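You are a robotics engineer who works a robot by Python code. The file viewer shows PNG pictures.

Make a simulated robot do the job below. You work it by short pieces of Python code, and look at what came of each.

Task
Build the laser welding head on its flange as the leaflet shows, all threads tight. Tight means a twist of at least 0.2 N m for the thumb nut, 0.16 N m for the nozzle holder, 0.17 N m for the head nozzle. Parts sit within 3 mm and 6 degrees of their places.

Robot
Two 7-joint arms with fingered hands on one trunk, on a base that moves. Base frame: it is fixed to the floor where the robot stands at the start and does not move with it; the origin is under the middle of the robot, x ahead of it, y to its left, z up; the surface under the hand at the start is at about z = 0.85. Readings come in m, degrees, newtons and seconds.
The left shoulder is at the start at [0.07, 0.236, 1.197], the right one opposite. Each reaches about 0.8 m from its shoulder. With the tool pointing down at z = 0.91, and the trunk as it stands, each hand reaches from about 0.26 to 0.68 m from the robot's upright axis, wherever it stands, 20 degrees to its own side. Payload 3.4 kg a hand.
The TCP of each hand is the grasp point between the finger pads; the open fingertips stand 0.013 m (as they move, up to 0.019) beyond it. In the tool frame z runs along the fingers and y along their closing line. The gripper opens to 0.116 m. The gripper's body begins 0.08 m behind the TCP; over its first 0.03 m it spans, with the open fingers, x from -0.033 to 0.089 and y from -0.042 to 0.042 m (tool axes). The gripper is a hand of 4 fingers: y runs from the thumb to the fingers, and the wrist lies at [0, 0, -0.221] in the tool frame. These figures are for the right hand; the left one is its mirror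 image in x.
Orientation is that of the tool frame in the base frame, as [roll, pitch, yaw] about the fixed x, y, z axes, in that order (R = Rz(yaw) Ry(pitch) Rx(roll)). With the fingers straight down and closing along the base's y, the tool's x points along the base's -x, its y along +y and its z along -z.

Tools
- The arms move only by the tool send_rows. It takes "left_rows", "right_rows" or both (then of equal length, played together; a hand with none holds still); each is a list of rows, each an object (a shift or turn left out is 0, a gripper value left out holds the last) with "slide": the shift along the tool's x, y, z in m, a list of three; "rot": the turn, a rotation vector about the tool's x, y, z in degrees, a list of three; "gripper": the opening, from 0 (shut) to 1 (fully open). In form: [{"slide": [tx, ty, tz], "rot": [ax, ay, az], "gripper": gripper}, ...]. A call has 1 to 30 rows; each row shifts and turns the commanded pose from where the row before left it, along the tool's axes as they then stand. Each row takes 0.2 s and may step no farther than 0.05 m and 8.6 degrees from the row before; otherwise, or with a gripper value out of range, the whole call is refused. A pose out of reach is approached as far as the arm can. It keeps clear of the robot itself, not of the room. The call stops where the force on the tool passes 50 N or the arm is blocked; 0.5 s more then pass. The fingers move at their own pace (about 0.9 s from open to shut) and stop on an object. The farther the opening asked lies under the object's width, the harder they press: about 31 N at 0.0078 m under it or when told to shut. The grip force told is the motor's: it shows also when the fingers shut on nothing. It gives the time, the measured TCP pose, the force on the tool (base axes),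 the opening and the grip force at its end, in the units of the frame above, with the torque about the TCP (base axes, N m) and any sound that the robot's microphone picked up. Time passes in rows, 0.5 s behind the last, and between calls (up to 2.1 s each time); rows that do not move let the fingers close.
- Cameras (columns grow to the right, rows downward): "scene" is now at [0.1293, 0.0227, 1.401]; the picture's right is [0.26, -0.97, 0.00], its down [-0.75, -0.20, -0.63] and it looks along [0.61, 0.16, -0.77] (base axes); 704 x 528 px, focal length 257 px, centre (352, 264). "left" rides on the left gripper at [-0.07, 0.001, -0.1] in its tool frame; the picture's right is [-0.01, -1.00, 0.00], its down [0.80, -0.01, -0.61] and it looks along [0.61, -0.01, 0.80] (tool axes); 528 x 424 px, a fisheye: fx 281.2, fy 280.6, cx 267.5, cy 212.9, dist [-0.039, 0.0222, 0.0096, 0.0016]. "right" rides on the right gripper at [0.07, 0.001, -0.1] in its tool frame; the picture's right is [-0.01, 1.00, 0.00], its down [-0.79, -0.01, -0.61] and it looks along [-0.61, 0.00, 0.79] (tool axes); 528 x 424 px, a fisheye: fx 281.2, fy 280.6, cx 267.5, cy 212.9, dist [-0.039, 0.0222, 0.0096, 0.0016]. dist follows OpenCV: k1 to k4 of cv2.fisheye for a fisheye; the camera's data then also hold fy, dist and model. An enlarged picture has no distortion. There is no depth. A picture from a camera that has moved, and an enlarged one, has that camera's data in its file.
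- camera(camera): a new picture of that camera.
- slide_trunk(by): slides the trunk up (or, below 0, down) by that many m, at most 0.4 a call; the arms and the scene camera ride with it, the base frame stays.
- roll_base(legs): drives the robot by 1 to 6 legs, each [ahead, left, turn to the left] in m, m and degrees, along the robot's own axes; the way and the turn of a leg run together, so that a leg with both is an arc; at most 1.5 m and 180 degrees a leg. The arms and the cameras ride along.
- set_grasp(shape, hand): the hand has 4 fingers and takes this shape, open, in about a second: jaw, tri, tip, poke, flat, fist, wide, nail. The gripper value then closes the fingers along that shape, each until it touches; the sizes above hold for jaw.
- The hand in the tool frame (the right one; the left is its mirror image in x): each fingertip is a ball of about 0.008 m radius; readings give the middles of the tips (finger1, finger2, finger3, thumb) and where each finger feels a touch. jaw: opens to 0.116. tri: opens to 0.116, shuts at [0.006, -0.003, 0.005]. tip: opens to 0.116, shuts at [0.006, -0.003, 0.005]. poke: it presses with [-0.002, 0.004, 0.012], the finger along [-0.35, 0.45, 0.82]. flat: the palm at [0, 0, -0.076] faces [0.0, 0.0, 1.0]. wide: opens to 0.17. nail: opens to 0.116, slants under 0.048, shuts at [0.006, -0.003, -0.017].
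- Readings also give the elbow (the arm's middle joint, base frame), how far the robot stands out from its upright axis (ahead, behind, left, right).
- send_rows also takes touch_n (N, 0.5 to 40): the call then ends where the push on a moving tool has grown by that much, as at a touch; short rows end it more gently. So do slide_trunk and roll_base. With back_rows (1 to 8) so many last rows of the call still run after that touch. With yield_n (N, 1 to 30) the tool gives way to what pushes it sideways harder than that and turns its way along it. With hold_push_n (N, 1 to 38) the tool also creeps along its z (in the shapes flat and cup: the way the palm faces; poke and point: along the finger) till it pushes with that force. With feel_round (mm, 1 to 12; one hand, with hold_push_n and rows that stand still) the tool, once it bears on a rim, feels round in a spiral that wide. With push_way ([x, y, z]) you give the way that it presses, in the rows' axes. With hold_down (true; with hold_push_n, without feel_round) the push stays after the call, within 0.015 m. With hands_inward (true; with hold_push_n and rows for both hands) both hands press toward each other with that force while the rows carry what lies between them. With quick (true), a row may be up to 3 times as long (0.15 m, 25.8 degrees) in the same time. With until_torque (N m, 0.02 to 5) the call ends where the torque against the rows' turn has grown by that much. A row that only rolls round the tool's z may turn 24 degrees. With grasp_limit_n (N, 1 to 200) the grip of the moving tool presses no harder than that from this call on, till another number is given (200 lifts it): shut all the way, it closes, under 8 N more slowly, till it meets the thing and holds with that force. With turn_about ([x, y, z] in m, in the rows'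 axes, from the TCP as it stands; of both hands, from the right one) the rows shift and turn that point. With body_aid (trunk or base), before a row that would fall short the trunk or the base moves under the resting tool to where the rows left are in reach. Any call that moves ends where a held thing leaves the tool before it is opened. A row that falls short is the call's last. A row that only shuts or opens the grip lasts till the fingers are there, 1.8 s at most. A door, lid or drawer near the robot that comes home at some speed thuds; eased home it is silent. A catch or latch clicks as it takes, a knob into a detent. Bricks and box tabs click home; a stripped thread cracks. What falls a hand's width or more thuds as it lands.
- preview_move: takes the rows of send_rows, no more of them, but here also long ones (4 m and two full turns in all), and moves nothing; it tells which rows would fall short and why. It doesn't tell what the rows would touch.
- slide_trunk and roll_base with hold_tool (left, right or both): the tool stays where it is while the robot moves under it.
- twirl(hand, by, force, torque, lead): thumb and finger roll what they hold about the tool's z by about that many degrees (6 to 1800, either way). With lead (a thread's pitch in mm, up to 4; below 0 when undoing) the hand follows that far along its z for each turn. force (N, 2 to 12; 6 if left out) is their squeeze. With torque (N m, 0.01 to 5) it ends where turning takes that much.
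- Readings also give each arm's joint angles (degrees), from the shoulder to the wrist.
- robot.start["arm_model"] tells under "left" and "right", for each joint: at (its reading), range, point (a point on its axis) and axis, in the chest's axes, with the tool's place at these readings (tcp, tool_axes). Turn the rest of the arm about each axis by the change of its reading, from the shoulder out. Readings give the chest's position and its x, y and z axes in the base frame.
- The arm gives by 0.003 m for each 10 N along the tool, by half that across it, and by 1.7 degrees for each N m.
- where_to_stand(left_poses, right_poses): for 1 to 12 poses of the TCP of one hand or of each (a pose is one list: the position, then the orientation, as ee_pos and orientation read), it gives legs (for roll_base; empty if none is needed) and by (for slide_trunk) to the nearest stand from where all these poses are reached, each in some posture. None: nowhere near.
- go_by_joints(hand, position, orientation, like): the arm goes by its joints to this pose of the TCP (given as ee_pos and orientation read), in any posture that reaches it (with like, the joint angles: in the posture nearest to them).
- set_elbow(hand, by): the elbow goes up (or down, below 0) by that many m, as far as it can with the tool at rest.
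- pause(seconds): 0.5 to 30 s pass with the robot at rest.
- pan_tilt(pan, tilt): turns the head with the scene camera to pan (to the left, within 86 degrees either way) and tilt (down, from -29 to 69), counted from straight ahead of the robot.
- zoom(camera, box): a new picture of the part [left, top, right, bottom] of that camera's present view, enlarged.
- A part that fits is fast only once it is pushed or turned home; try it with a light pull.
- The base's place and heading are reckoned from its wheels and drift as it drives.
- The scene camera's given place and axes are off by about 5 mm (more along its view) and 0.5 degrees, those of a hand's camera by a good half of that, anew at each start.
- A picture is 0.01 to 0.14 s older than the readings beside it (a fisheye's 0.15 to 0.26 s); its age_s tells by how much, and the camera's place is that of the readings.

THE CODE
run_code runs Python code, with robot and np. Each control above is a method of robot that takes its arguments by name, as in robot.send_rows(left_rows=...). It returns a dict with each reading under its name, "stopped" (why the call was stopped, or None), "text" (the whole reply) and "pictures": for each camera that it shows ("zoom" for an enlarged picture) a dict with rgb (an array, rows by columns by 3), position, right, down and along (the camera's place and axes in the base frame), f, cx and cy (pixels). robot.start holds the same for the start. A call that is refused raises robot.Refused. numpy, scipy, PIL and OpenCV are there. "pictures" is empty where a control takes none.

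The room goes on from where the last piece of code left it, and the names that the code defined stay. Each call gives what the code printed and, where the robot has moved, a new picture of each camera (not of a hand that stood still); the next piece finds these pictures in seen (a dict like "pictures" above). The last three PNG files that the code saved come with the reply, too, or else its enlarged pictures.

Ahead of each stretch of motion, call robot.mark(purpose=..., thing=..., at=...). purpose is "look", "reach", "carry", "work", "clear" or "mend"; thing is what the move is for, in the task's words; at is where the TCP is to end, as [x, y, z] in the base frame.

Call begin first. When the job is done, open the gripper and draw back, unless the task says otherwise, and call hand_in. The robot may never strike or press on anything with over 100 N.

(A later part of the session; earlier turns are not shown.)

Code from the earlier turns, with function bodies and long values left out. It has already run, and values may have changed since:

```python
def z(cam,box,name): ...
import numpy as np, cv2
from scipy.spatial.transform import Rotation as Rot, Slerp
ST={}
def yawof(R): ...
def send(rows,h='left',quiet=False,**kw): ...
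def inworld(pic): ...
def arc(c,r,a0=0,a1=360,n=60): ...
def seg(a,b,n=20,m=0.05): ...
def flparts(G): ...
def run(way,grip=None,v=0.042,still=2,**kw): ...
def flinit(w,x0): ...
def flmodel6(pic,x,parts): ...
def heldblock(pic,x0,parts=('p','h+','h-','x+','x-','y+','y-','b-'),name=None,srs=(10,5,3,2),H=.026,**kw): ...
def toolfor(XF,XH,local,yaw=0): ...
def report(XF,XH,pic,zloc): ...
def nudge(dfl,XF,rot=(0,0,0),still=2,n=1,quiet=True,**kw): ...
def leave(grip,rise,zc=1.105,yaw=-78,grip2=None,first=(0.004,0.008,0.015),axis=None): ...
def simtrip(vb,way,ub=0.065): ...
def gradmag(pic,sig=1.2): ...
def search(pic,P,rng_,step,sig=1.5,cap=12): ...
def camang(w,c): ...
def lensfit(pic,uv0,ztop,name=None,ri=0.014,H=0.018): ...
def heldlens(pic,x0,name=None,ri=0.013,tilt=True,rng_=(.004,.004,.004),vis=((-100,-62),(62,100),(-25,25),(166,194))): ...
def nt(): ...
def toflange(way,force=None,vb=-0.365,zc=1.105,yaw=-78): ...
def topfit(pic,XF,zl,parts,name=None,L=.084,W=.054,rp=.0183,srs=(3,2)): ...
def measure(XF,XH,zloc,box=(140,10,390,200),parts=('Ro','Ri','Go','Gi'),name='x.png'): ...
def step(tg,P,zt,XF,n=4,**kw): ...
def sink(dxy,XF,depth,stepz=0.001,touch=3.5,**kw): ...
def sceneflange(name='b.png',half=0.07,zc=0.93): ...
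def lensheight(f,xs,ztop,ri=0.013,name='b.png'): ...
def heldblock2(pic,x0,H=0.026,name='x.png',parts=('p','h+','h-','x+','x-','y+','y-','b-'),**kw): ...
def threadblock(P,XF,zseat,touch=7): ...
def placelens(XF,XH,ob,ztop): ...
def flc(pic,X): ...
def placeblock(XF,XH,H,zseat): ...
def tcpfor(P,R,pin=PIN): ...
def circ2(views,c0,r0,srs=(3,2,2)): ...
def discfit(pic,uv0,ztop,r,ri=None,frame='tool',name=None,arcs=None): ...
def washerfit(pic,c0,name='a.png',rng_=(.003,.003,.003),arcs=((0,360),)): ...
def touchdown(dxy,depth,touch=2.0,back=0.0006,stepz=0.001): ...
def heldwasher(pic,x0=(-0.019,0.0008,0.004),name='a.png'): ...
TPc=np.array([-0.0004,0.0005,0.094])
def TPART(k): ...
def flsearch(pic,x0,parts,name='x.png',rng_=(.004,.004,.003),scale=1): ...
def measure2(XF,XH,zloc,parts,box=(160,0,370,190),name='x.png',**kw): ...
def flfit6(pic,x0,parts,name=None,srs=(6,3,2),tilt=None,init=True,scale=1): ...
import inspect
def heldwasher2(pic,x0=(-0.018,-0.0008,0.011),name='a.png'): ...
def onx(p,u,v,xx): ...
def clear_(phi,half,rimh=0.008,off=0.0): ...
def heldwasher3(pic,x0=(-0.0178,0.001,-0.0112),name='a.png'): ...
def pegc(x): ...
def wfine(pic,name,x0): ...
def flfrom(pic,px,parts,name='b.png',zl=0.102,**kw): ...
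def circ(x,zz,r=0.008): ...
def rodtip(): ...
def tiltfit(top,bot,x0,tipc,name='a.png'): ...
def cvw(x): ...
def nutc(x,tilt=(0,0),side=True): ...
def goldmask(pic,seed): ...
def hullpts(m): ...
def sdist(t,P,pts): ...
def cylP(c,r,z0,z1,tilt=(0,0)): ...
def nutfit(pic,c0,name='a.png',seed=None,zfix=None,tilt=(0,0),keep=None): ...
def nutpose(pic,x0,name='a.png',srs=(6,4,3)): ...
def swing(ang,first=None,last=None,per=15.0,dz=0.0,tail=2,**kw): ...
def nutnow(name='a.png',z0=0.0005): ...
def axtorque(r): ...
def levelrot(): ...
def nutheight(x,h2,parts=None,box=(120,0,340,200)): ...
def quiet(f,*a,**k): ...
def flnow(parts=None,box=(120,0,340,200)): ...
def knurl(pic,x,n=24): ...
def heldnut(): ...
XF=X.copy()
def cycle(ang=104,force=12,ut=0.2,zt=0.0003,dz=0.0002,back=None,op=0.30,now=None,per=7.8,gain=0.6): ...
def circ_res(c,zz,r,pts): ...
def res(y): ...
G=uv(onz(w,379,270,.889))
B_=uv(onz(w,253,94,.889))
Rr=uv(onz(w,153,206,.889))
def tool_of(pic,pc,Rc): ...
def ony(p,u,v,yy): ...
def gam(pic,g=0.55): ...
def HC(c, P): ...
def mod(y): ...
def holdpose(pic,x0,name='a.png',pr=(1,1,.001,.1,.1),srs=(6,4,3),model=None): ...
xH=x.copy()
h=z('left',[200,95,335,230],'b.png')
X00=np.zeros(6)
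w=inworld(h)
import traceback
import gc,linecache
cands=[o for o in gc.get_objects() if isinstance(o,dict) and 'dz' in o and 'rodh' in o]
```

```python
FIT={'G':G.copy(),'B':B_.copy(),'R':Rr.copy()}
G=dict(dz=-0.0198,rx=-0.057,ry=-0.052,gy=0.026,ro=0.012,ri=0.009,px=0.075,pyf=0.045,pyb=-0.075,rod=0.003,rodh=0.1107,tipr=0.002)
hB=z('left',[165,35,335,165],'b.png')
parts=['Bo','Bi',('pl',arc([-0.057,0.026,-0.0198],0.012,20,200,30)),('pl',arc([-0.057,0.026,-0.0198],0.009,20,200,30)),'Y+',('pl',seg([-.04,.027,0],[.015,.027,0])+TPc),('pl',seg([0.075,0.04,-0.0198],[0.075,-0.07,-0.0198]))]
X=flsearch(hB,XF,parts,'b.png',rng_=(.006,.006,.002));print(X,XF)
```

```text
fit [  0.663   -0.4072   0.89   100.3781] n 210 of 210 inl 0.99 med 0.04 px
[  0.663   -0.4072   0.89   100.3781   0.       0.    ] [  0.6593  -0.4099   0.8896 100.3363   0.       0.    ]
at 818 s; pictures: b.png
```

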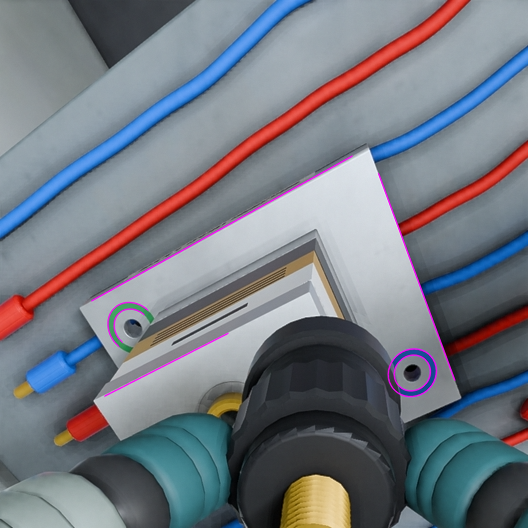

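```python
XF=X.copy()
def heldholder(x0):
    hh=z('left',[200,95,335,230],'a.png');x=quiet(holdpose,hh,x0);Rw=Rot.from_rotvec([x[3],x[4],0]).as_matrix();b=x[:3]+Rw@[0,0,0.0325]
    print('  holder',np.round(x[:3]*1000,2),'tilt',np.round(np.degrees(x[3:5]),1),'foot',np.round(b*1000,2));return x,np.array([*b,0,0,0])
xH,XHh=heldholder(xH)
T,R=toolfor(XF,XHh,[TPc[0],TPc[1],0.122],yaw=180+68);print(T,yawof(R))
r=run([(T+[0,0,.02],R),(T,R)],v=0.022)
xH,XHh=heldholder(xH)
NUTS=[('pl',arc([s*0.033,0,0.1137],0.0041,n=30)) for s in (1,-1)]
parts=['Bo','Bi','Y+',('pl',seg([-.04,.027,0],[.04,.027,0],30)+TPc),('pl',seg([0.075,0.04,-0.0198],[0.075,-0.03,-0.0198]))]+NUTS
X,P,e,h=measure2(XF,XHh,0,parts,box=(160,0,380,200),name='b.png');print(X)
h2=z('scene',[380,235,450,300],'c.png')
```

```text
holder [-18.04   1.42   4.06] tilt [ 0.8 -0.8] foot [-18.5    0.94  36.56]
[ 0.6809 -0.4105  1.0486] 168.37809224555042
  q end [ 92.  10. -89.  67. -89.  92. 146.] q2max 21 q1min 92 q4max 83 q5min -89 q6max 99 q7 146..149 elbow vmax -0.228 err 0.0000 leaf 0.252
   7 every row is in reach
t 819.8 stop None | p [ 0.6831 -0.4137  1.0483] yaw 168.30 z [ 0.  0. -1.] F [-0.3, -0.3, -0.4] T [-0.04, -0.01, 0.01] gap 0.0154 gf 14.1
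   q [91.9, 9.9, -88.7, 66.8, -89.0, 92.1, 145.5] elb [0.5349, -0.1476, 1.2625] base [0.1488, -0.3387, -10.1] chest z 1.2496
   > left_mean force: [0.37, -0.36, -0.77]
   > left_touch: [[-0.0191, 0.0153, 0.0041], -, -, [-0.0181, -0.0153, 0.0055]]
   > right_mean force: [0.18, 0.49, 0.05]
   > left joints allow a turn about the tool's z of: [310.0, -20.0]
   cam-pose [ 0.6829 -0.4143  1.0477] yaw 168.25 z [-0.0006  0.0008 -1.    ]
  holder [-18.05   0.72   4.17] tilt [-0.5 -0.9] foot [-18.57   0.99  36.67]
fit [ 0.6646 -0.4094  0.8841 99.9489] n 189 of 220 inl 0.77 med 0.49 px
  part in flange frame (mm) [ -2.02   0.53 127.02] rot [   0.07   -0.01 -111.69]
[ 0.6646 -0.4094  0.8841 99.9489  0.      0.    ]
at 820 s; pictures: scene, left, a.png, b.png, c.png
```

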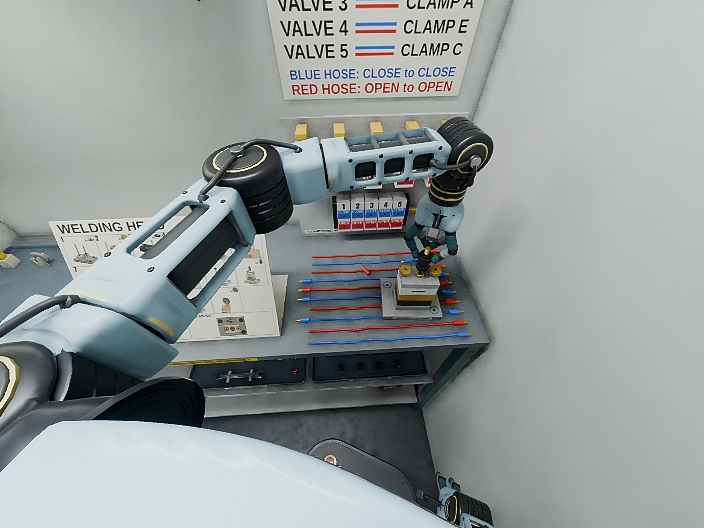

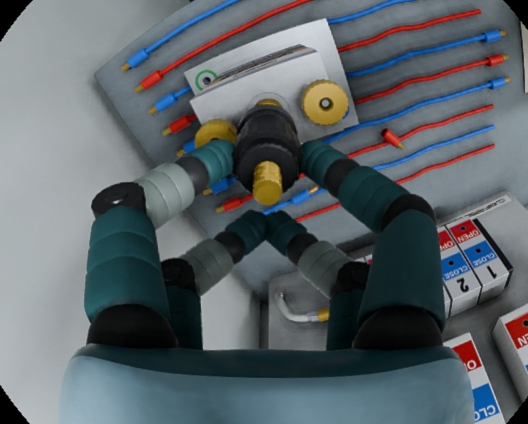

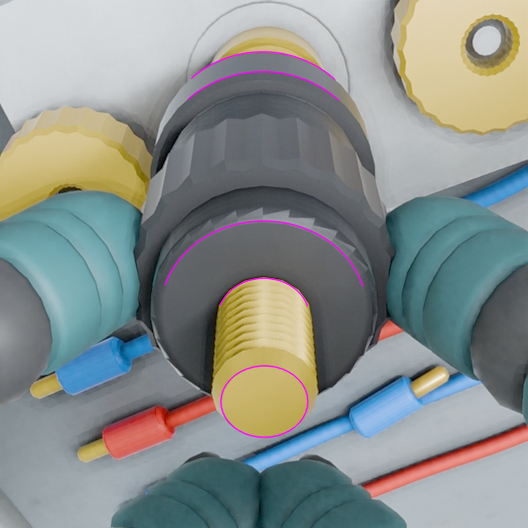

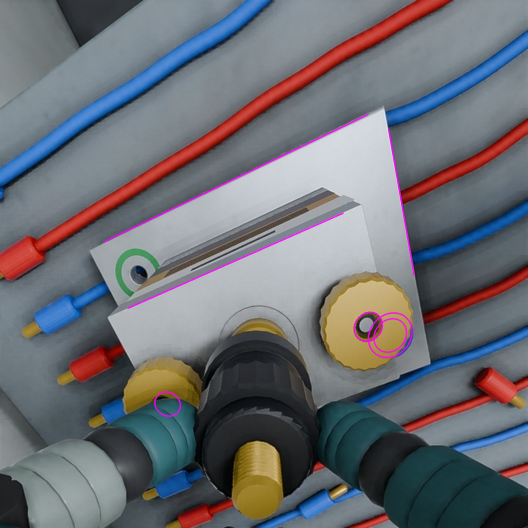

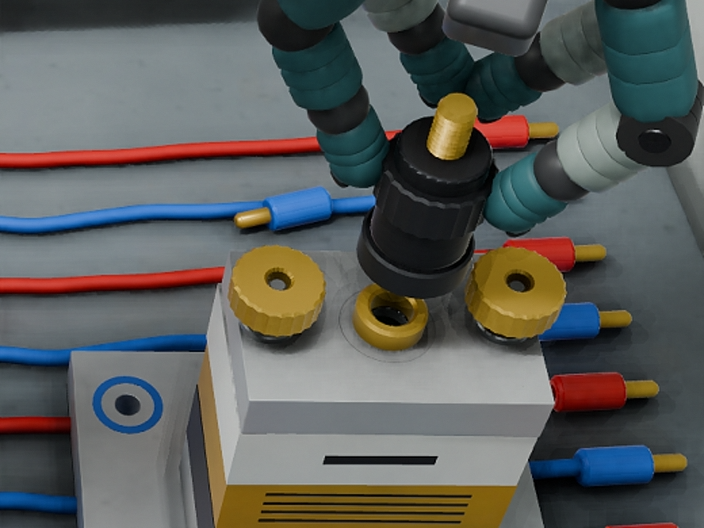

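```python
PH=[('pl',arc([0,0,0],.0133,5,150,40)+TPc),('pl',seg([-.04,.027,0],[.04,.027,0],30)+TPc),('pl',seg([-.042,.0,0],[-.042,.026,0],15)+TPc),('pl',seg([.042,.005,0],[.042,.026,0],15)+TPc),('tip',1),'Y+',('pl',seg([0.075,0.04,-0.0198],[0.075,-0.02,-0.0198]))]
X,P,e,h=measure2(XF,XHh,0,PH,box=(170,10,370,160),name='b.png');print(X)
```

```text
fit [  0.6645  -0.4098   0.8854 100.0811] n 170 of 174 inl 0.82 med 0.40 px
  part in flange frame (mm) [ -1.67   0.28 125.7 ] rot [   0.07   -0.01 -111.83]
[  0.6645  -0.4098   0.8854 100.0811   0.       0.    ]
at 820 s; pictures: b.png
```

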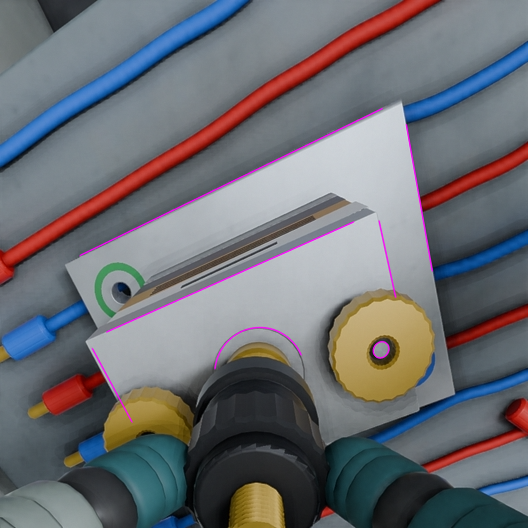

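```python
h=z('left',[185,40,355,150],'c.png');w=inworld(h)
PH2=[('pl',arc([0,0,0],.0133,5,150,40)+TPc),('pl',arc([0,0,0.007],.010,35,110,30)+TPc),('pl',arc([0,0,0],.010,35,110,30)+TPc),('pl',seg([-.04,.027,0],[.04,.027,0],30)+TPc),('pl',seg([-.042,.005,0],[-.042,.026,0],15)+TPc),('pl',seg([.042,.012,0],[.042,.026,0],15)+TPc),('tip',1),('pl',arc([0.033,0,0.1137],0.0041,n=30))]
X=flsearch(h,XF,PH2,'a.png',rng_=(.004,.004,0.001),scale=2);print(X);P,e=report(X,XHh,h,0)
X2=flsearch(h,XF,PH2+['Y+',('pl',arc([-0.057,0.026,-0.0198],0.012,20,200,30)),('pl',arc([-0.057,0.026,-0.0198],0.009,20,200,30))],'b.png',rng_=(.004,.004,0.001),scale=2);print(X2);P2,e=report(X2,XHh,h,0)
```

```text
fit [  0.6644  -0.41     0.8871 100.7933] n 213 of 214 inl 0.87 med 0.38 px
[  0.6644  -0.41     0.8871 100.7933   0.       0.    ]
  part in flange frame (mm) [ -1.44   0.17 123.96] rot [   0.07   -0.01 -112.54]
fit [  0.6645  -0.41     0.8868 100.5992] n 303 of 304 inl 0.88 med 0.24 px
[  0.6645  -0.41     0.8868 100.5992   0.       0.    ]
  part in flange frame (mm) [ -1.38   0.25 124.26] rot [   0.07   -0.01 -112.34]
at 820 s; pictures: c.png, a.png, b.png
```

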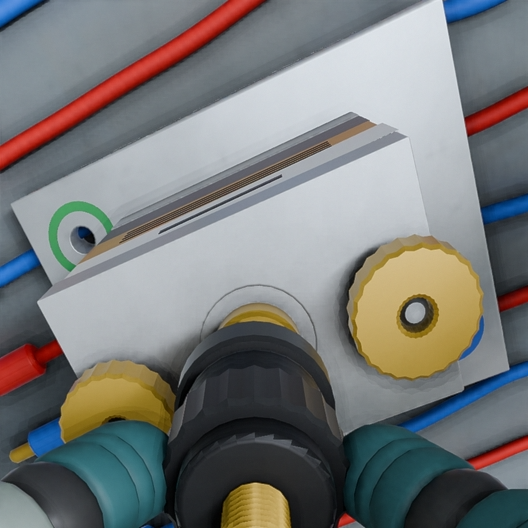

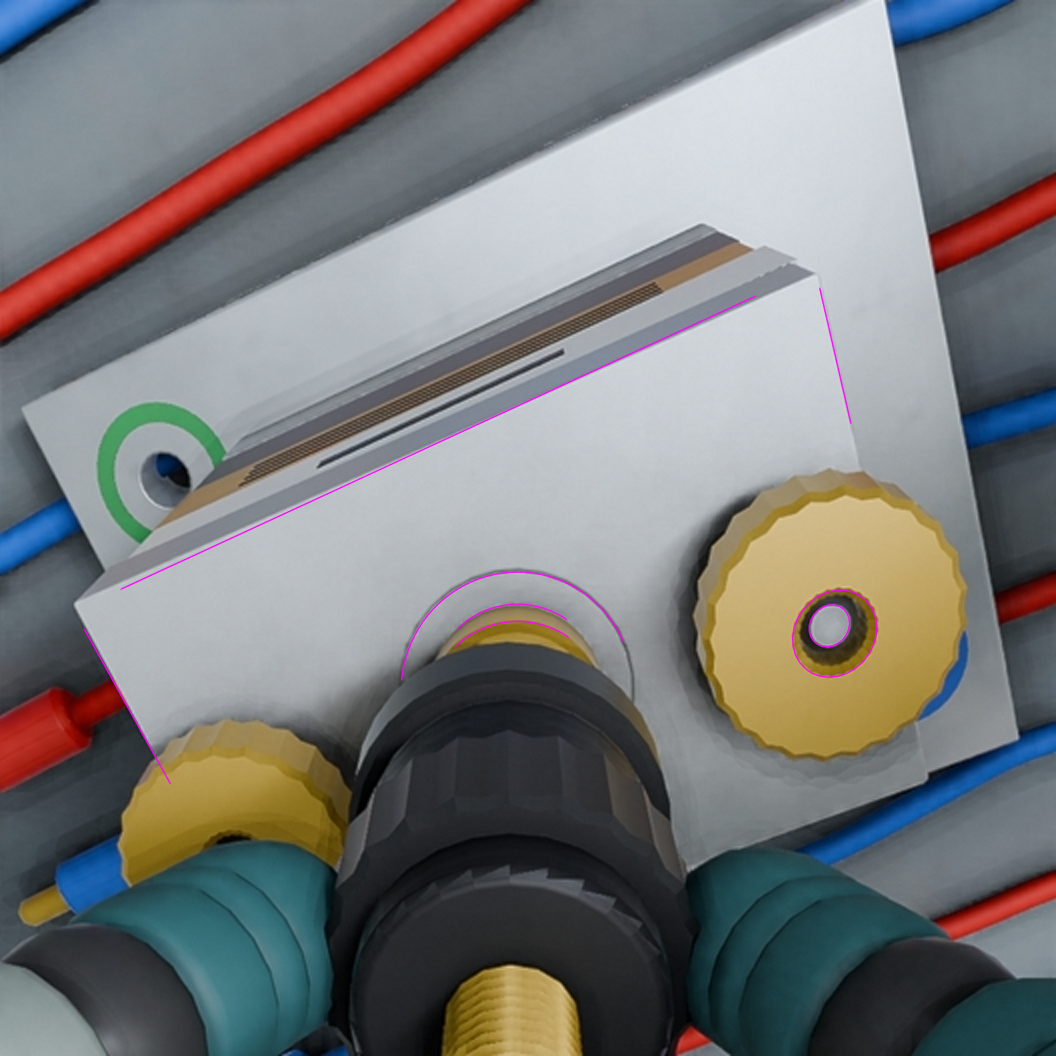

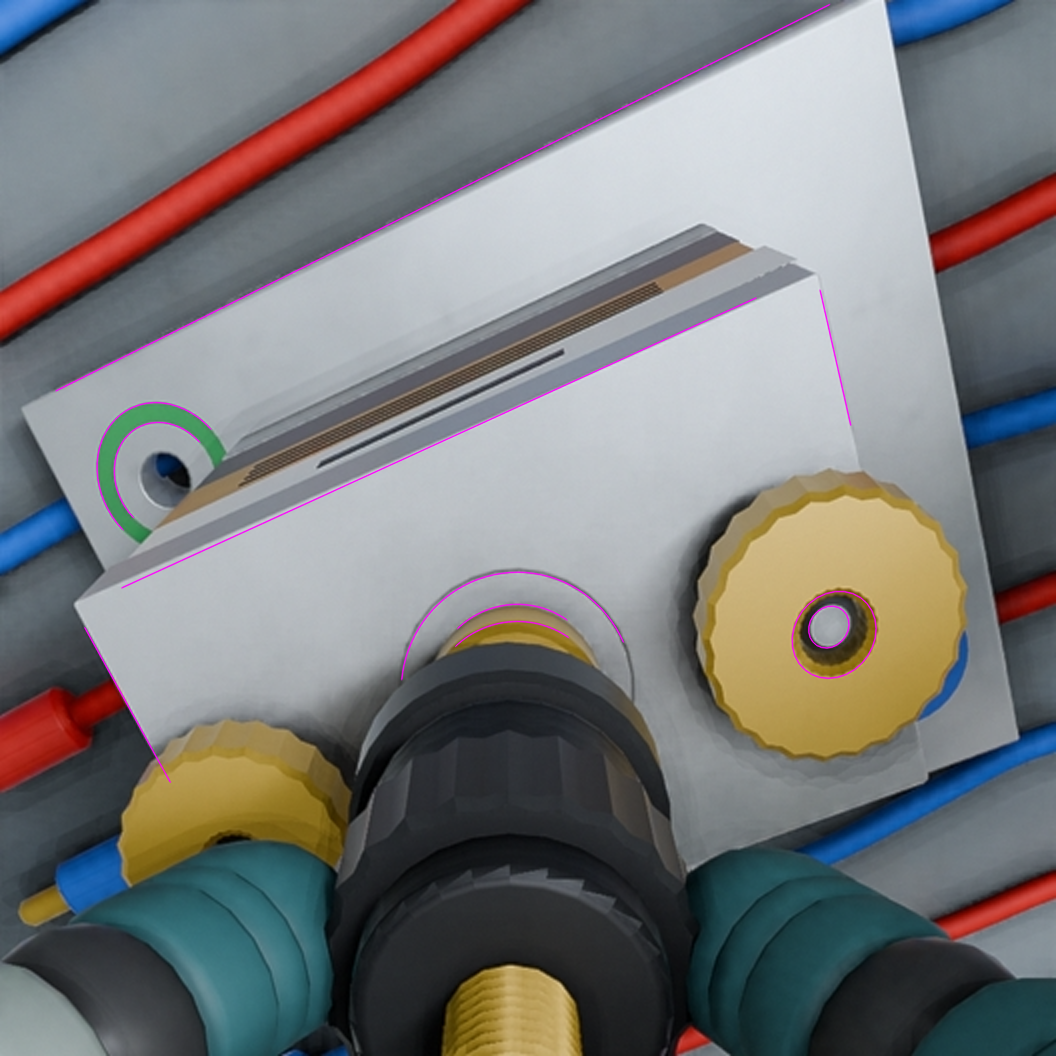

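```python
XF=X2.copy();P=P2
r=step((TPc[0]*0.85+P[0]*0.15,TPc[1]),P,0.1055,XF,n=4)
xH,XHh=heldholder(xH)
PH3=[('pl',seg([-.04,.027,0],[.04,.027,0],30)+TPc),('pl',seg([-.042,.008,0],[-.042,.026,0],15)+TPc),('pl',seg([.042,.014,0],[.042,.026,0],15)+TPc),('tip',1),('pl',arc([0.033,0,0.1137],0.0041,n=30)),('pl',arc([-0.057,0.026,-0.0198],0.012,20,200,30)),('pl',arc([-0.057,0.026,-0.0198],0.009,20,200,30))]
X,P,e,h=measure2(XF,XHh,0,PH3,box=(175,40,365,170),name='b.png');print(X)
h2=z('scene',[395,245,445,290],'c.png')
```

```text
holder [-17.93   0.7    4.46] tilt [-0.5 -1.1] foot [-18.53   0.99  36.95]
fit [  0.6633  -0.4108   0.8891 100.7277] n 174 of 174 inl 0.93 med 0.25 px
  part in flange frame (mm) [  0.76  -0.11 103.47] rot [  -0.02    0.02 -112.36]
[  0.6633  -0.4108   0.8891 100.7277   0.       0.    ]
at 821 s; pictures: scene, left, a.png, b.png, c.png
```

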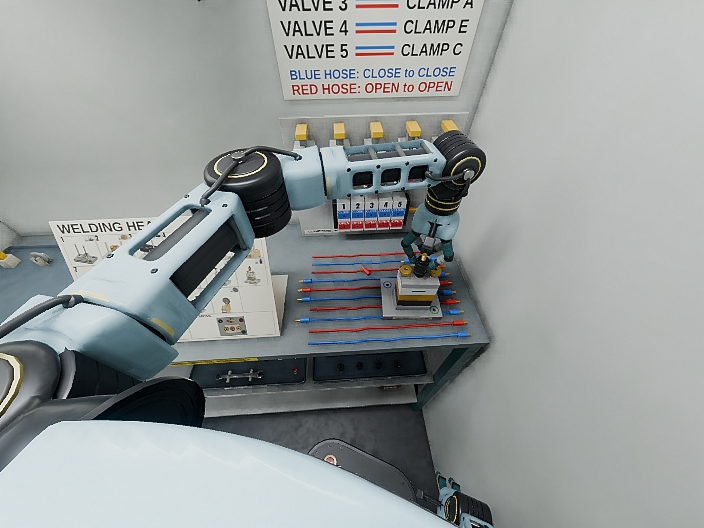

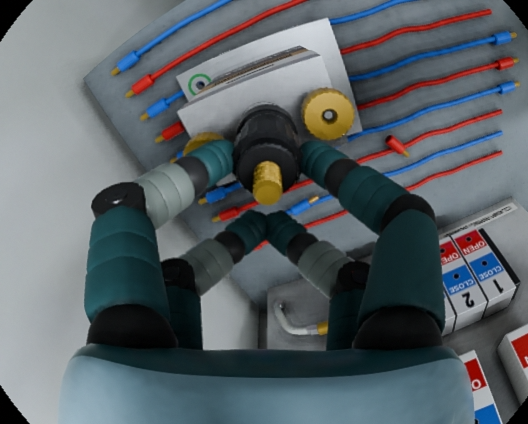

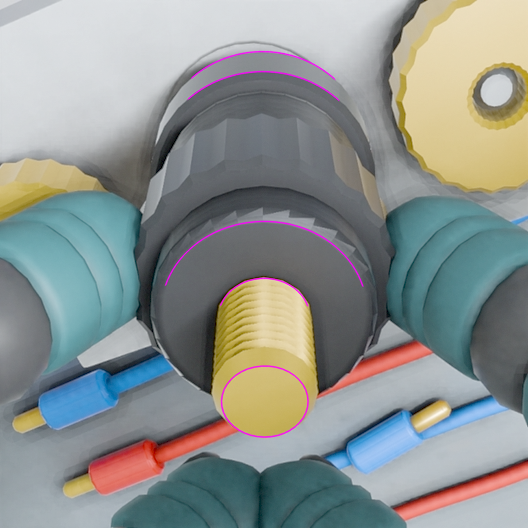

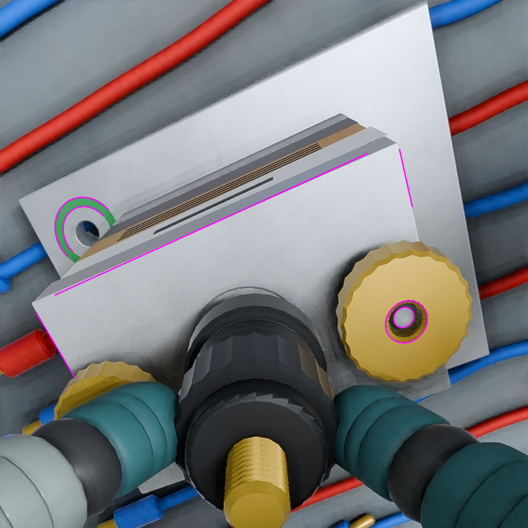

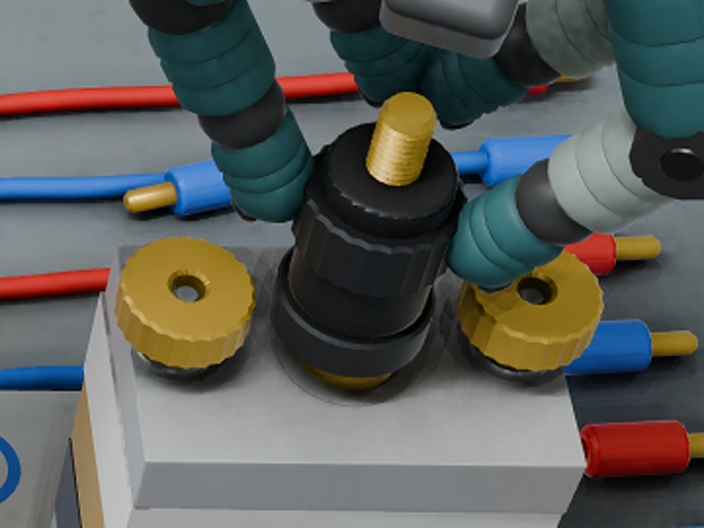

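```python
XF=X.copy()
r=sink((-0.0009,0.0005),XF,0.010,stepz=0.001,touch=3.0);print(r['left_fingertips'],r.get('left_touch'))
xH,XHh=heldholder(xH)
X,P,e,h=measure2(XF,XHh,0,PH3,box=(175,40,365,170),name='b.png');print(X)
h2=z('scene',[395,245,445,290],'c.png')
```

```text
t 823.2 stop stopped in row 8 (left hand): the force on the tool changed by as much as was asked; the commanded pose now lies on the row's line, as far along as the tool got | p [ 0.6821 -0.4139  1.024 ] yaw 168.40 z [ 0.  0. -1.] F [0.7, -0.2, -0.7] T [0.03, -0.03, -0.01] gap 0.0154 gf 14.2
   q [89.6, 10.3, -90.0, 67.7, -90.5, 89.7, 146.0] elb [0.5362, -0.14, 1.2477] base [0.1488, -0.3387, -10.1] chest z 1.2496
   > left_touch: [[-0.0187, 0.0152, 0.004], -, -, [-0.0191, -0.0137, 0.0058]]
   > left joints allow a turn about the tool's z of: [310.0, -20.0]
   > stopped in row 8 (left hand): the force on the tool changed by as much as was asked; the commanded pose now lies on the row's line, as far along as the tool got
[[-0.0192, 0.02, 0.0039], [0.0187, 0.0052, 0.0032], [0.0188, -0.0048, 0.0044], [-0.0188, -0.0194, 0.0056]] [[-0.0187, 0.0152, 0.004], None, None, [-0.0191, -0.0137, 0.0058]]
  holder [-18.     0.9    4.64] tilt [-0.  -0.6] foot [-18.36   0.9   37.13]
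fit [  0.6631  -0.4099   0.8902 100.7692] n 174 of 174 inl 0.93 med 0.25 px
  part in flange frame (mm) [-0.72  0.52 96.74] rot [  -0.05   -0.07 -112.44]
[  0.6631  -0.4099   0.8902 100.7692   0.       0.    ]
at 823 s; pictures: scene, left, a.png, b.png, c.png
```

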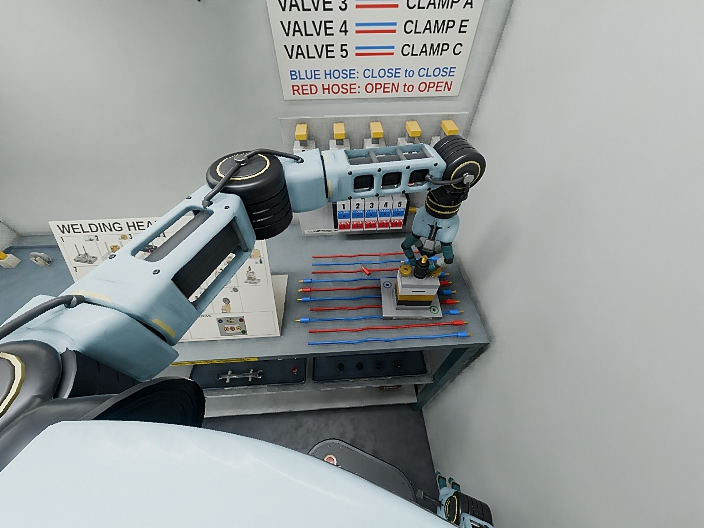

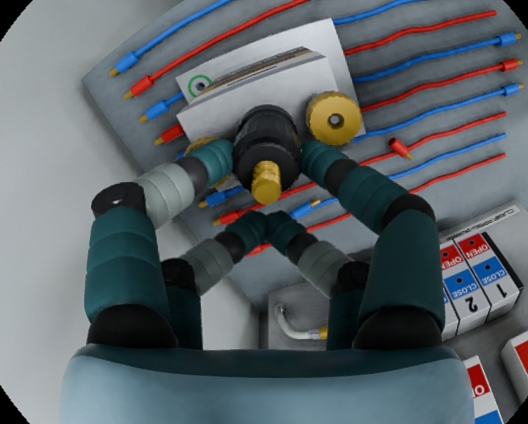

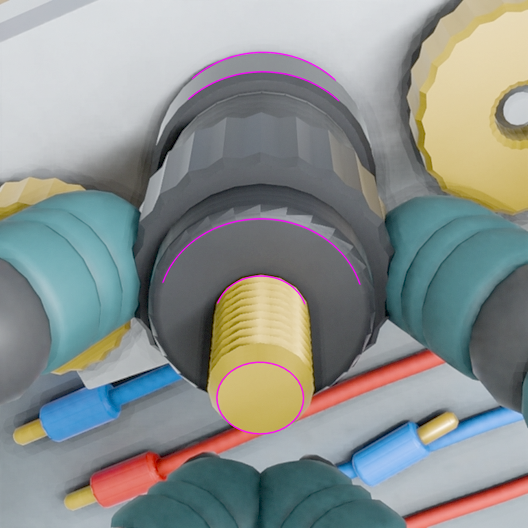

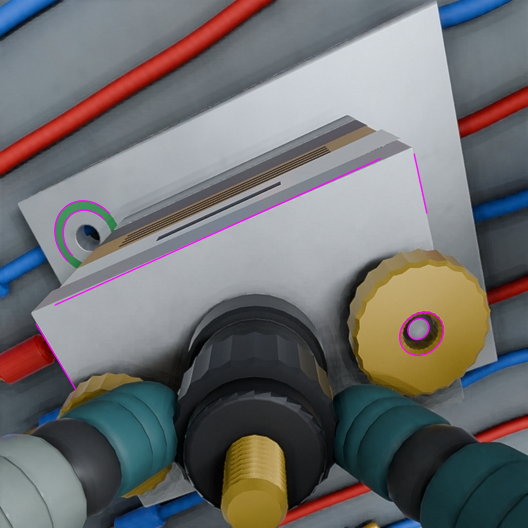

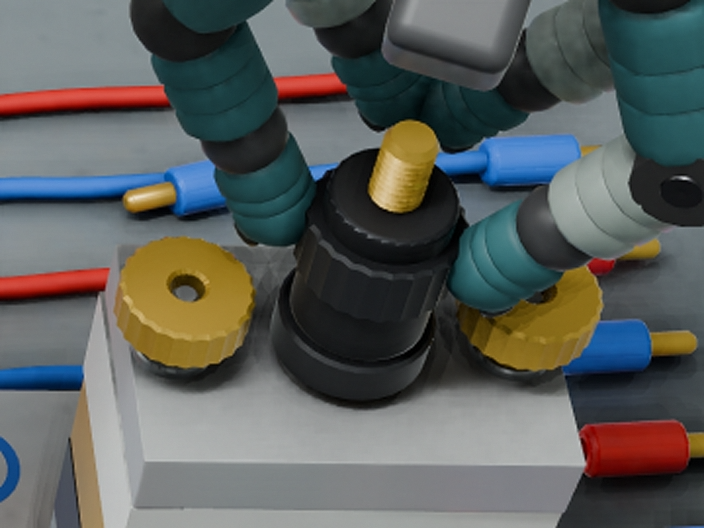

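```python
XF=X.copy()
robot.mark(purpose='work',thing='nozzle holder',at=(np.array(ST['left_ee_pos'])-[0,0,0.002]).tolist())
PV=[-0.0183,0.0,0.0];PC=np.array([-0.0184,0.0008])
def holdnow(name='a.png'):
    global xH
    hh=z('left',[200,95,335,230],name);x=holdpose(hh,[PC[0],PC[1],xH[2],0,0],name,pr=(1,1,.002,.01,.01));xH=x;return x,hh
r=swing(140,per=7.8,dz=0.0006,until_torque=0.15);print(axtorque(r),r['left_touch'])
x,h2=holdnow()
```

```text
t 827.4 stop None | p [ 0.6471 -0.4187  1.0236] yaw 28.30 z [-0.0031 -0.0017 -1.    ] F [-1.1, -1.1, -1.9] T [-0.04, 0.01, 0.05] gap 0.0152 gf 14.4
   q [89.5, 12.7, -89.9, 77.0, -90.4, 89.6, 12.9] elb [0.5376, -0.132, 1.2499] base [0.1488, -0.3387, -10.1] chest z 1.2496
   > left_mean force: [-1.04, -1.4, -0.81]
   > left_touch: [[-0.0189, 0.0146, 0.0034], -, -, [-0.0172, -0.0151, 0.0045]]
   > right_mean force: [-0.15, -0.48, -0.18]
   > left joints allow a turn about the tool's z of: [180.0, -160.0]
(np.float64(0.058180563638924196), np.float64(0.06353490054257177)) [[-0.0189, 0.0146, 0.0034], None, None, [-0.0172, -0.0151, 0.0045]]
fit [-0.0183  0.0005  0.0035 -0.     -0.0015] n 205 of 200 inl 0.84 med 0.25 px
tilt deg [-0.0006 -0.0844] foot [-0.0183  0.0005  0.036 ]
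at 827 s; pictures: scene, left, a.png
```

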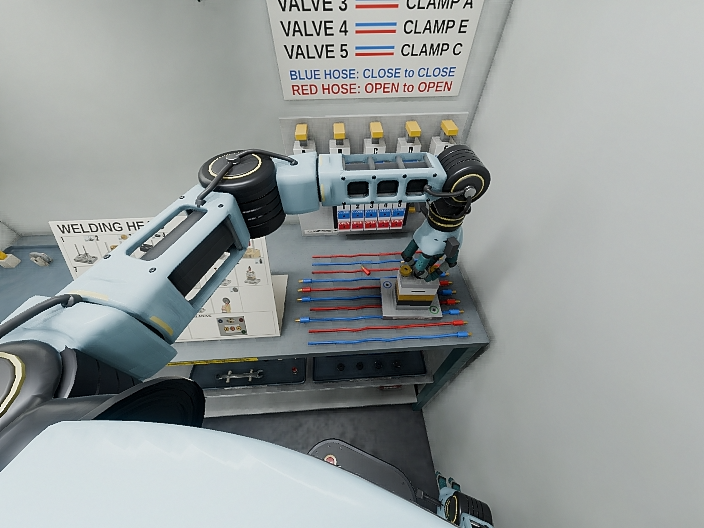

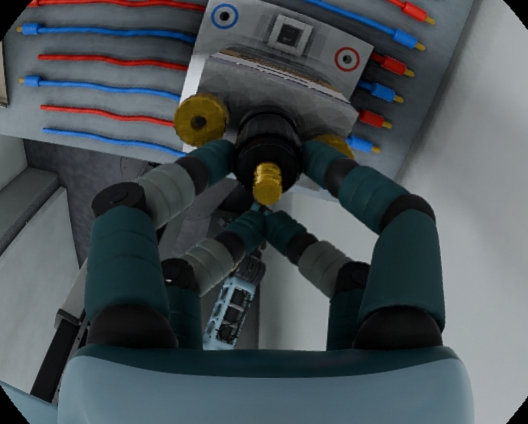

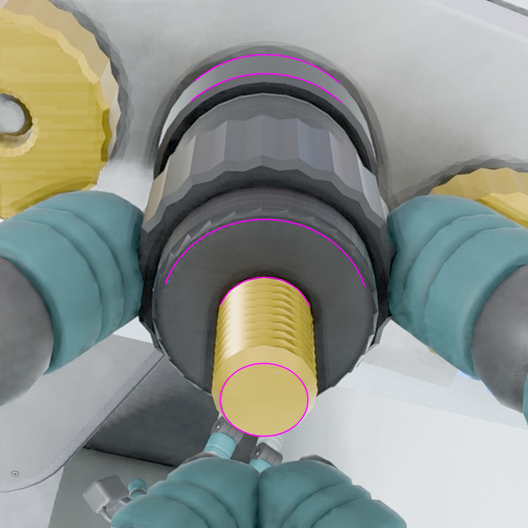

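```python
r=swing(140,per=7.8,dz=0.0004,until_torque=0.13);print(axtorque(r),r['left_touch'])
x,h2=holdnow()
PH4=[('pl',seg([-.04,.027,0],[-.005,.027,0],20)+TPc),('pl',seg([-.042,-.026,0],[-.042,-.014,0],10)+TPc),('pl',seg([-.042,.014,0],[-.042,.026,0],10)+TPc),('tip',-1),('pl',arc([-0.033,0,0.1137],0.0041,n=30)),'Go','Gi']
X,P,e,h=measure2(XF,np.array([x[0],x[1],x[2]+0.0325,0,0,0]),0,PH4,box=(140,0,360,180),name='b.png');print(X)
h3=z('scene',[395,245,445,290],'c.png')
```

```text
t 831.6 stop None | p [ 0.6699 -0.393   1.0235] yaw -111.30 z [-0.0023 -0.001  -1.    ] F [-0.6, -1.5, -2.8] T [0.02, -0.04, 0.03] gap 0.0151 gf 14.2
   q [89.4, 16.1, -89.8, 76.1, -90.7, 89.7, -131.2] elb [0.5371, -0.1153, 1.2484] base [0.1488, -0.3387, -10.1] chest z 1.2496
   > left_mean force: [-0.84, -1.74, -3.29]
   > left_touch: [[-0.019, 0.0137, 0.0043], -, -, [-0.0188, -0.0151, 0.005]]
   > right_mean force: [0.1, 0.02, 0.07]
   > left joints allow a turn about the tool's z of: [40.0, -300.0]
(np.float64(0.030258723008347893), np.float64(0.03275530767314558)) [[-0.019, 0.0137, 0.0043], None, None, [-0.0188, -0.0151, 0.005]]
fit [-0.0188  0.0006  0.0046 -0.001  -0.0062] n 205 of 200 inl 0.82 med 0.24 px
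tilt deg [-0.0576 -0.3569] foot [-0.019   0.0006  0.0371]
fit [ 0.6625 -0.4118  0.8895 99.9161] n 174 of 174 inl 0.97 med 0.22 px
  part in flange frame (mm) [-0.18  0.18 96.18] rot [  0.1    0.14 -31.41]
[ 0.6625 -0.4118  0.8895 99.9161  0.      0.    ]
at 832 s; pictures: scene, left, a.png, b.png, c.png
```

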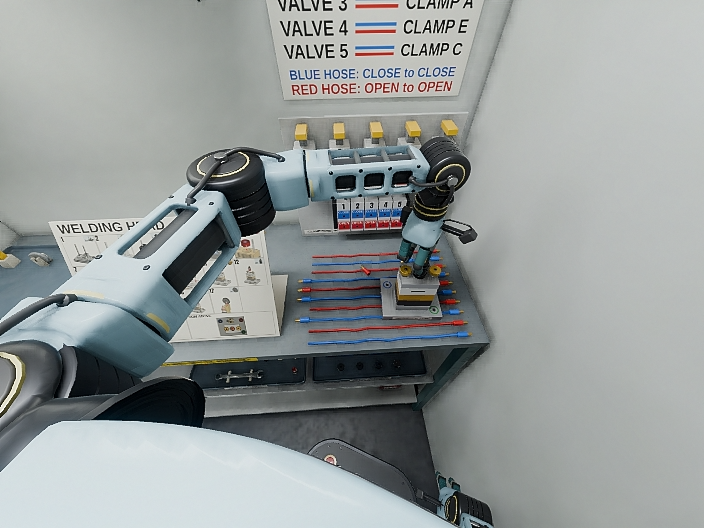

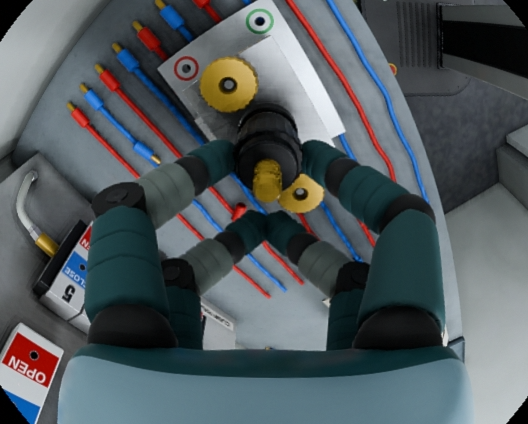

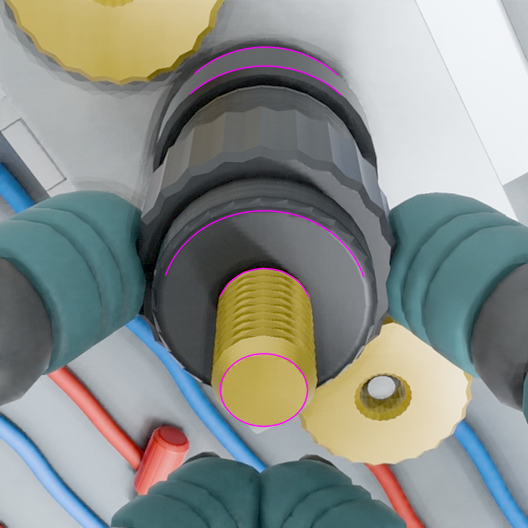

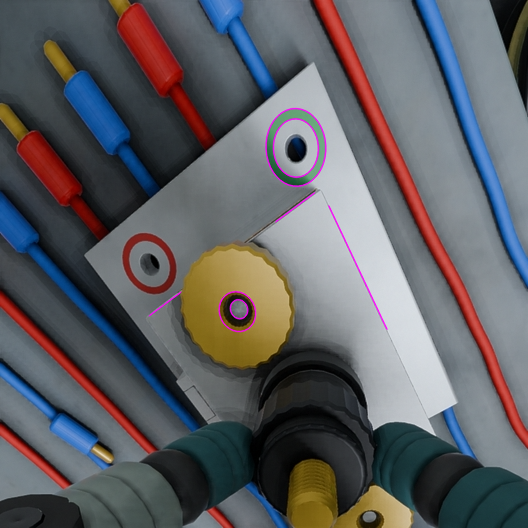

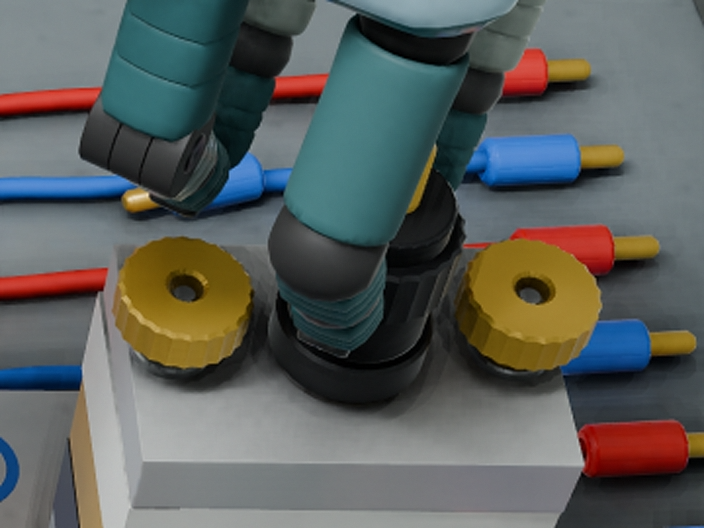

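```python
def holderh(x):
    X_,P_,e_,h_=quiet(measure2,XF,np.array([x[0],x[1],x[2]+0.0325,0,0,0]),0,PH4,box=(140,0,360,180),name='b.png');return np.round(P_*1000,2)
r=cycle(ang=272,force=16,ut=0.13,zt=0.0045,dz=0.0008,back=272,op=0.36,now=holdnow,per=11.5)
print(holderh(r['x']) if not r['stopped'] else '',r['left_touch'])
```

```text
open: [-17.1   2.8   5.8] | t 843.2 yaw -111.7 z 1.0241 part [-18.9   1.1   5.2] F [-1.6, 0.8, -0.1] axis 0.063 0.053 None [] [-0.32  0.41 95.79] [[-0.018, 0.0151, 0.004], None, None, [-0.0194, -0.0138, 0.0032]]
at 843 s; pictures: scene, left, a.png, b.png
```

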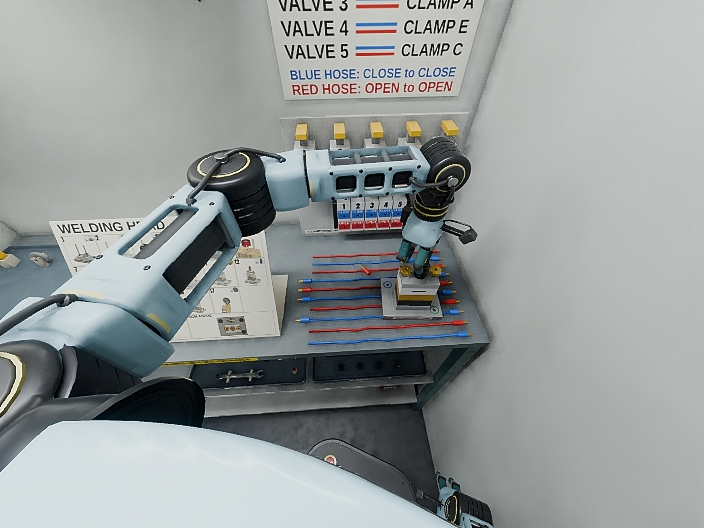

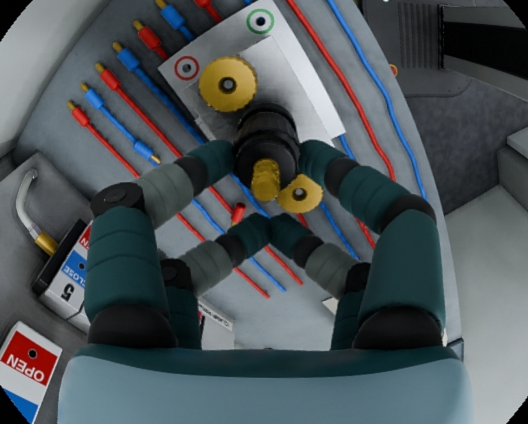

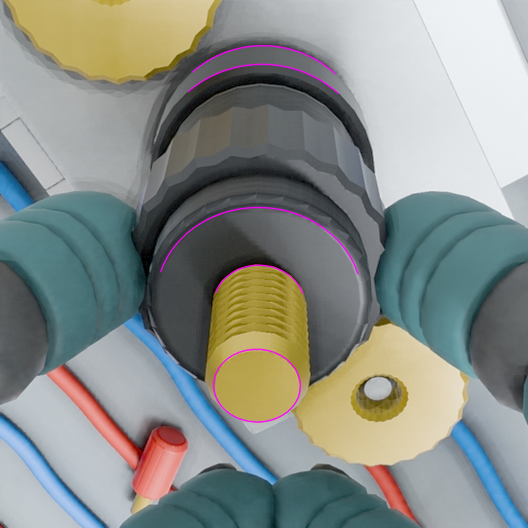

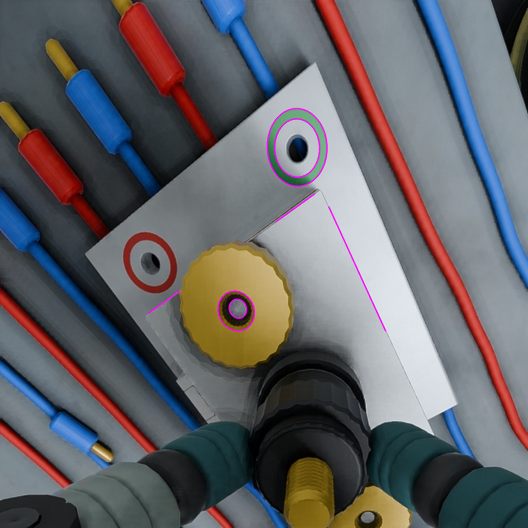

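```python
for k in range(4):
    r=cycle(ang=272,force=16,ut=0.13,zt=0.0048,dz=0.0005,back=272,op=0.36,now=holdnow,per=11.5)
    print(holderh(r['x']) if not r['stopped'] else '',r['left_touch'])
    if r['stopped'] or axtorque(r)[1]>0.10: break
```

```text
open: [-18.8   0.    4.8] | t 855.0 yaw -111.1 z 1.0226 part [-18.7   0.2   5.2] F [0.11, 1.1, 0.21] axis -0.014 0.015 None [] [-0.33  0.53 96.18] [[-0.0178, 0.0137, 0.0039], None, None, [-0.0193, -0.0154, 0.0044]]
 open: [-18.2   0.7   6. ] | t 866.6 yaw -111.0 z 1.0220 part [-18.7   0.5   5.5] F [1.41, -1.33, -0.21] axis 0.040 0.047 None [] [-0.34  0.74 96.15] [[-0.0188, 0.0146, 0.0041], None, None, [-0.0192, -0.0141, 0.0032]]
 open: [-19.    0.    6.7] | t 876.1 yaw 25.9 z 1.0230 part [-19.1   0.5   5. ] F None axis 0.092 0.092 stopped in row 16 (left hand): the torque grew by the amount asked; the commanded pose is now the measured one []  [[-0.0189, 0.0142, 0.0033], None, None, [-0.0185, -0.0161, 0.0047]]
at 876 s; pictures: scene, left, b.png, a.png
```

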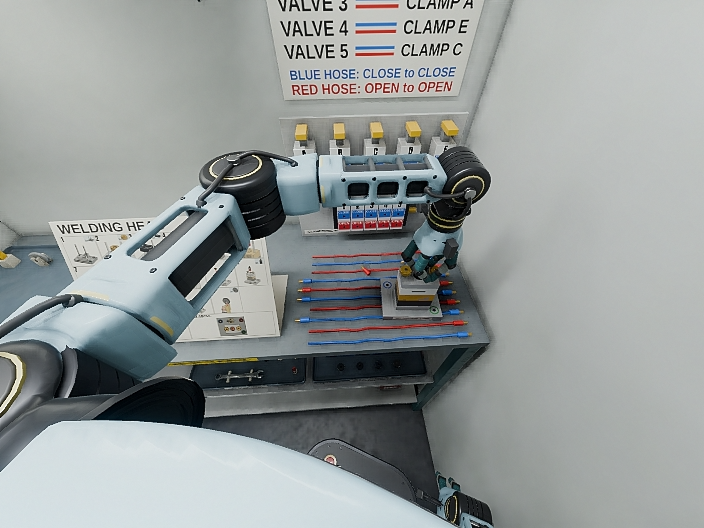

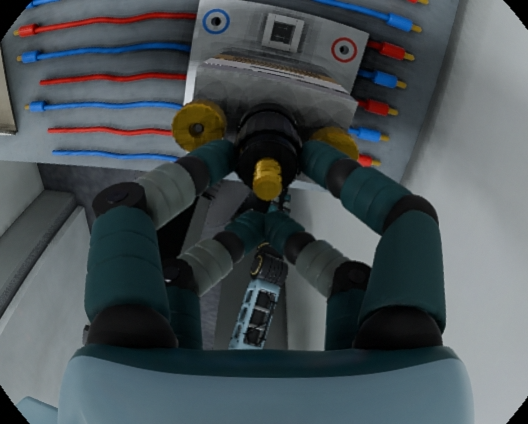

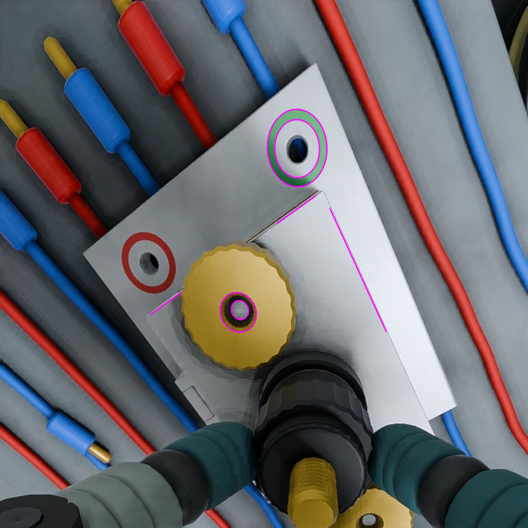

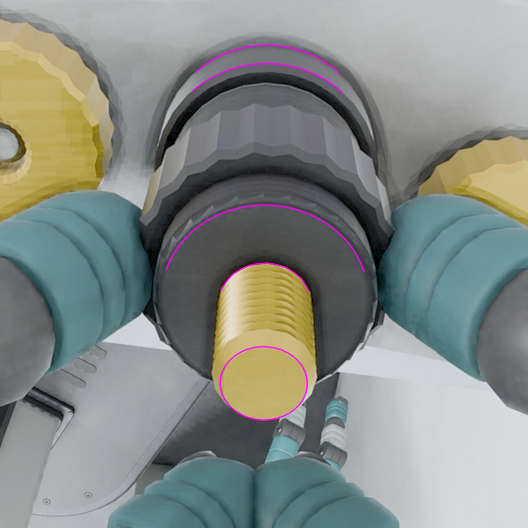

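```python
for k in range(5):
    r=send([{'rot':[0,0,3.0]}]*5+[{},{}],turn_about=PV,grasp_limit_n=28,quiet=True)
    print('yaw %.1f'%(r['left_orientation'][2]%360-180),'axis %.3f %.3f'%axtorque(r),r['left_mean force'],r['left_wrist_torque'],'grip',r['left_gripper_force'],r['left_touch'],[l for l in r['text'].split('\n') if 'heard' in l])
    if axtorque(r)[1]>0.2 or r['stopped']: break
x,h2=holdnow()
```

```text
yaw 11.3 axis 0.354 0.366 [-0.05, -0.33, 0.05] [0.04, 0.03, 0.36] grip 28.1 [[-0.0185, 0.0147, 0.0041], None, None, [-0.0193, -0.0149, 0.0032]] []
fit [-0.0195  0.0008  0.0048  0.0019 -0.0045] n 205 of 200 inl 0.77 med 0.40 px
tilt deg [ 0.1099 -0.2563] foot [-0.0196  0.0007  0.0373]
at 878 s; pictures: scene, left, a.png
```

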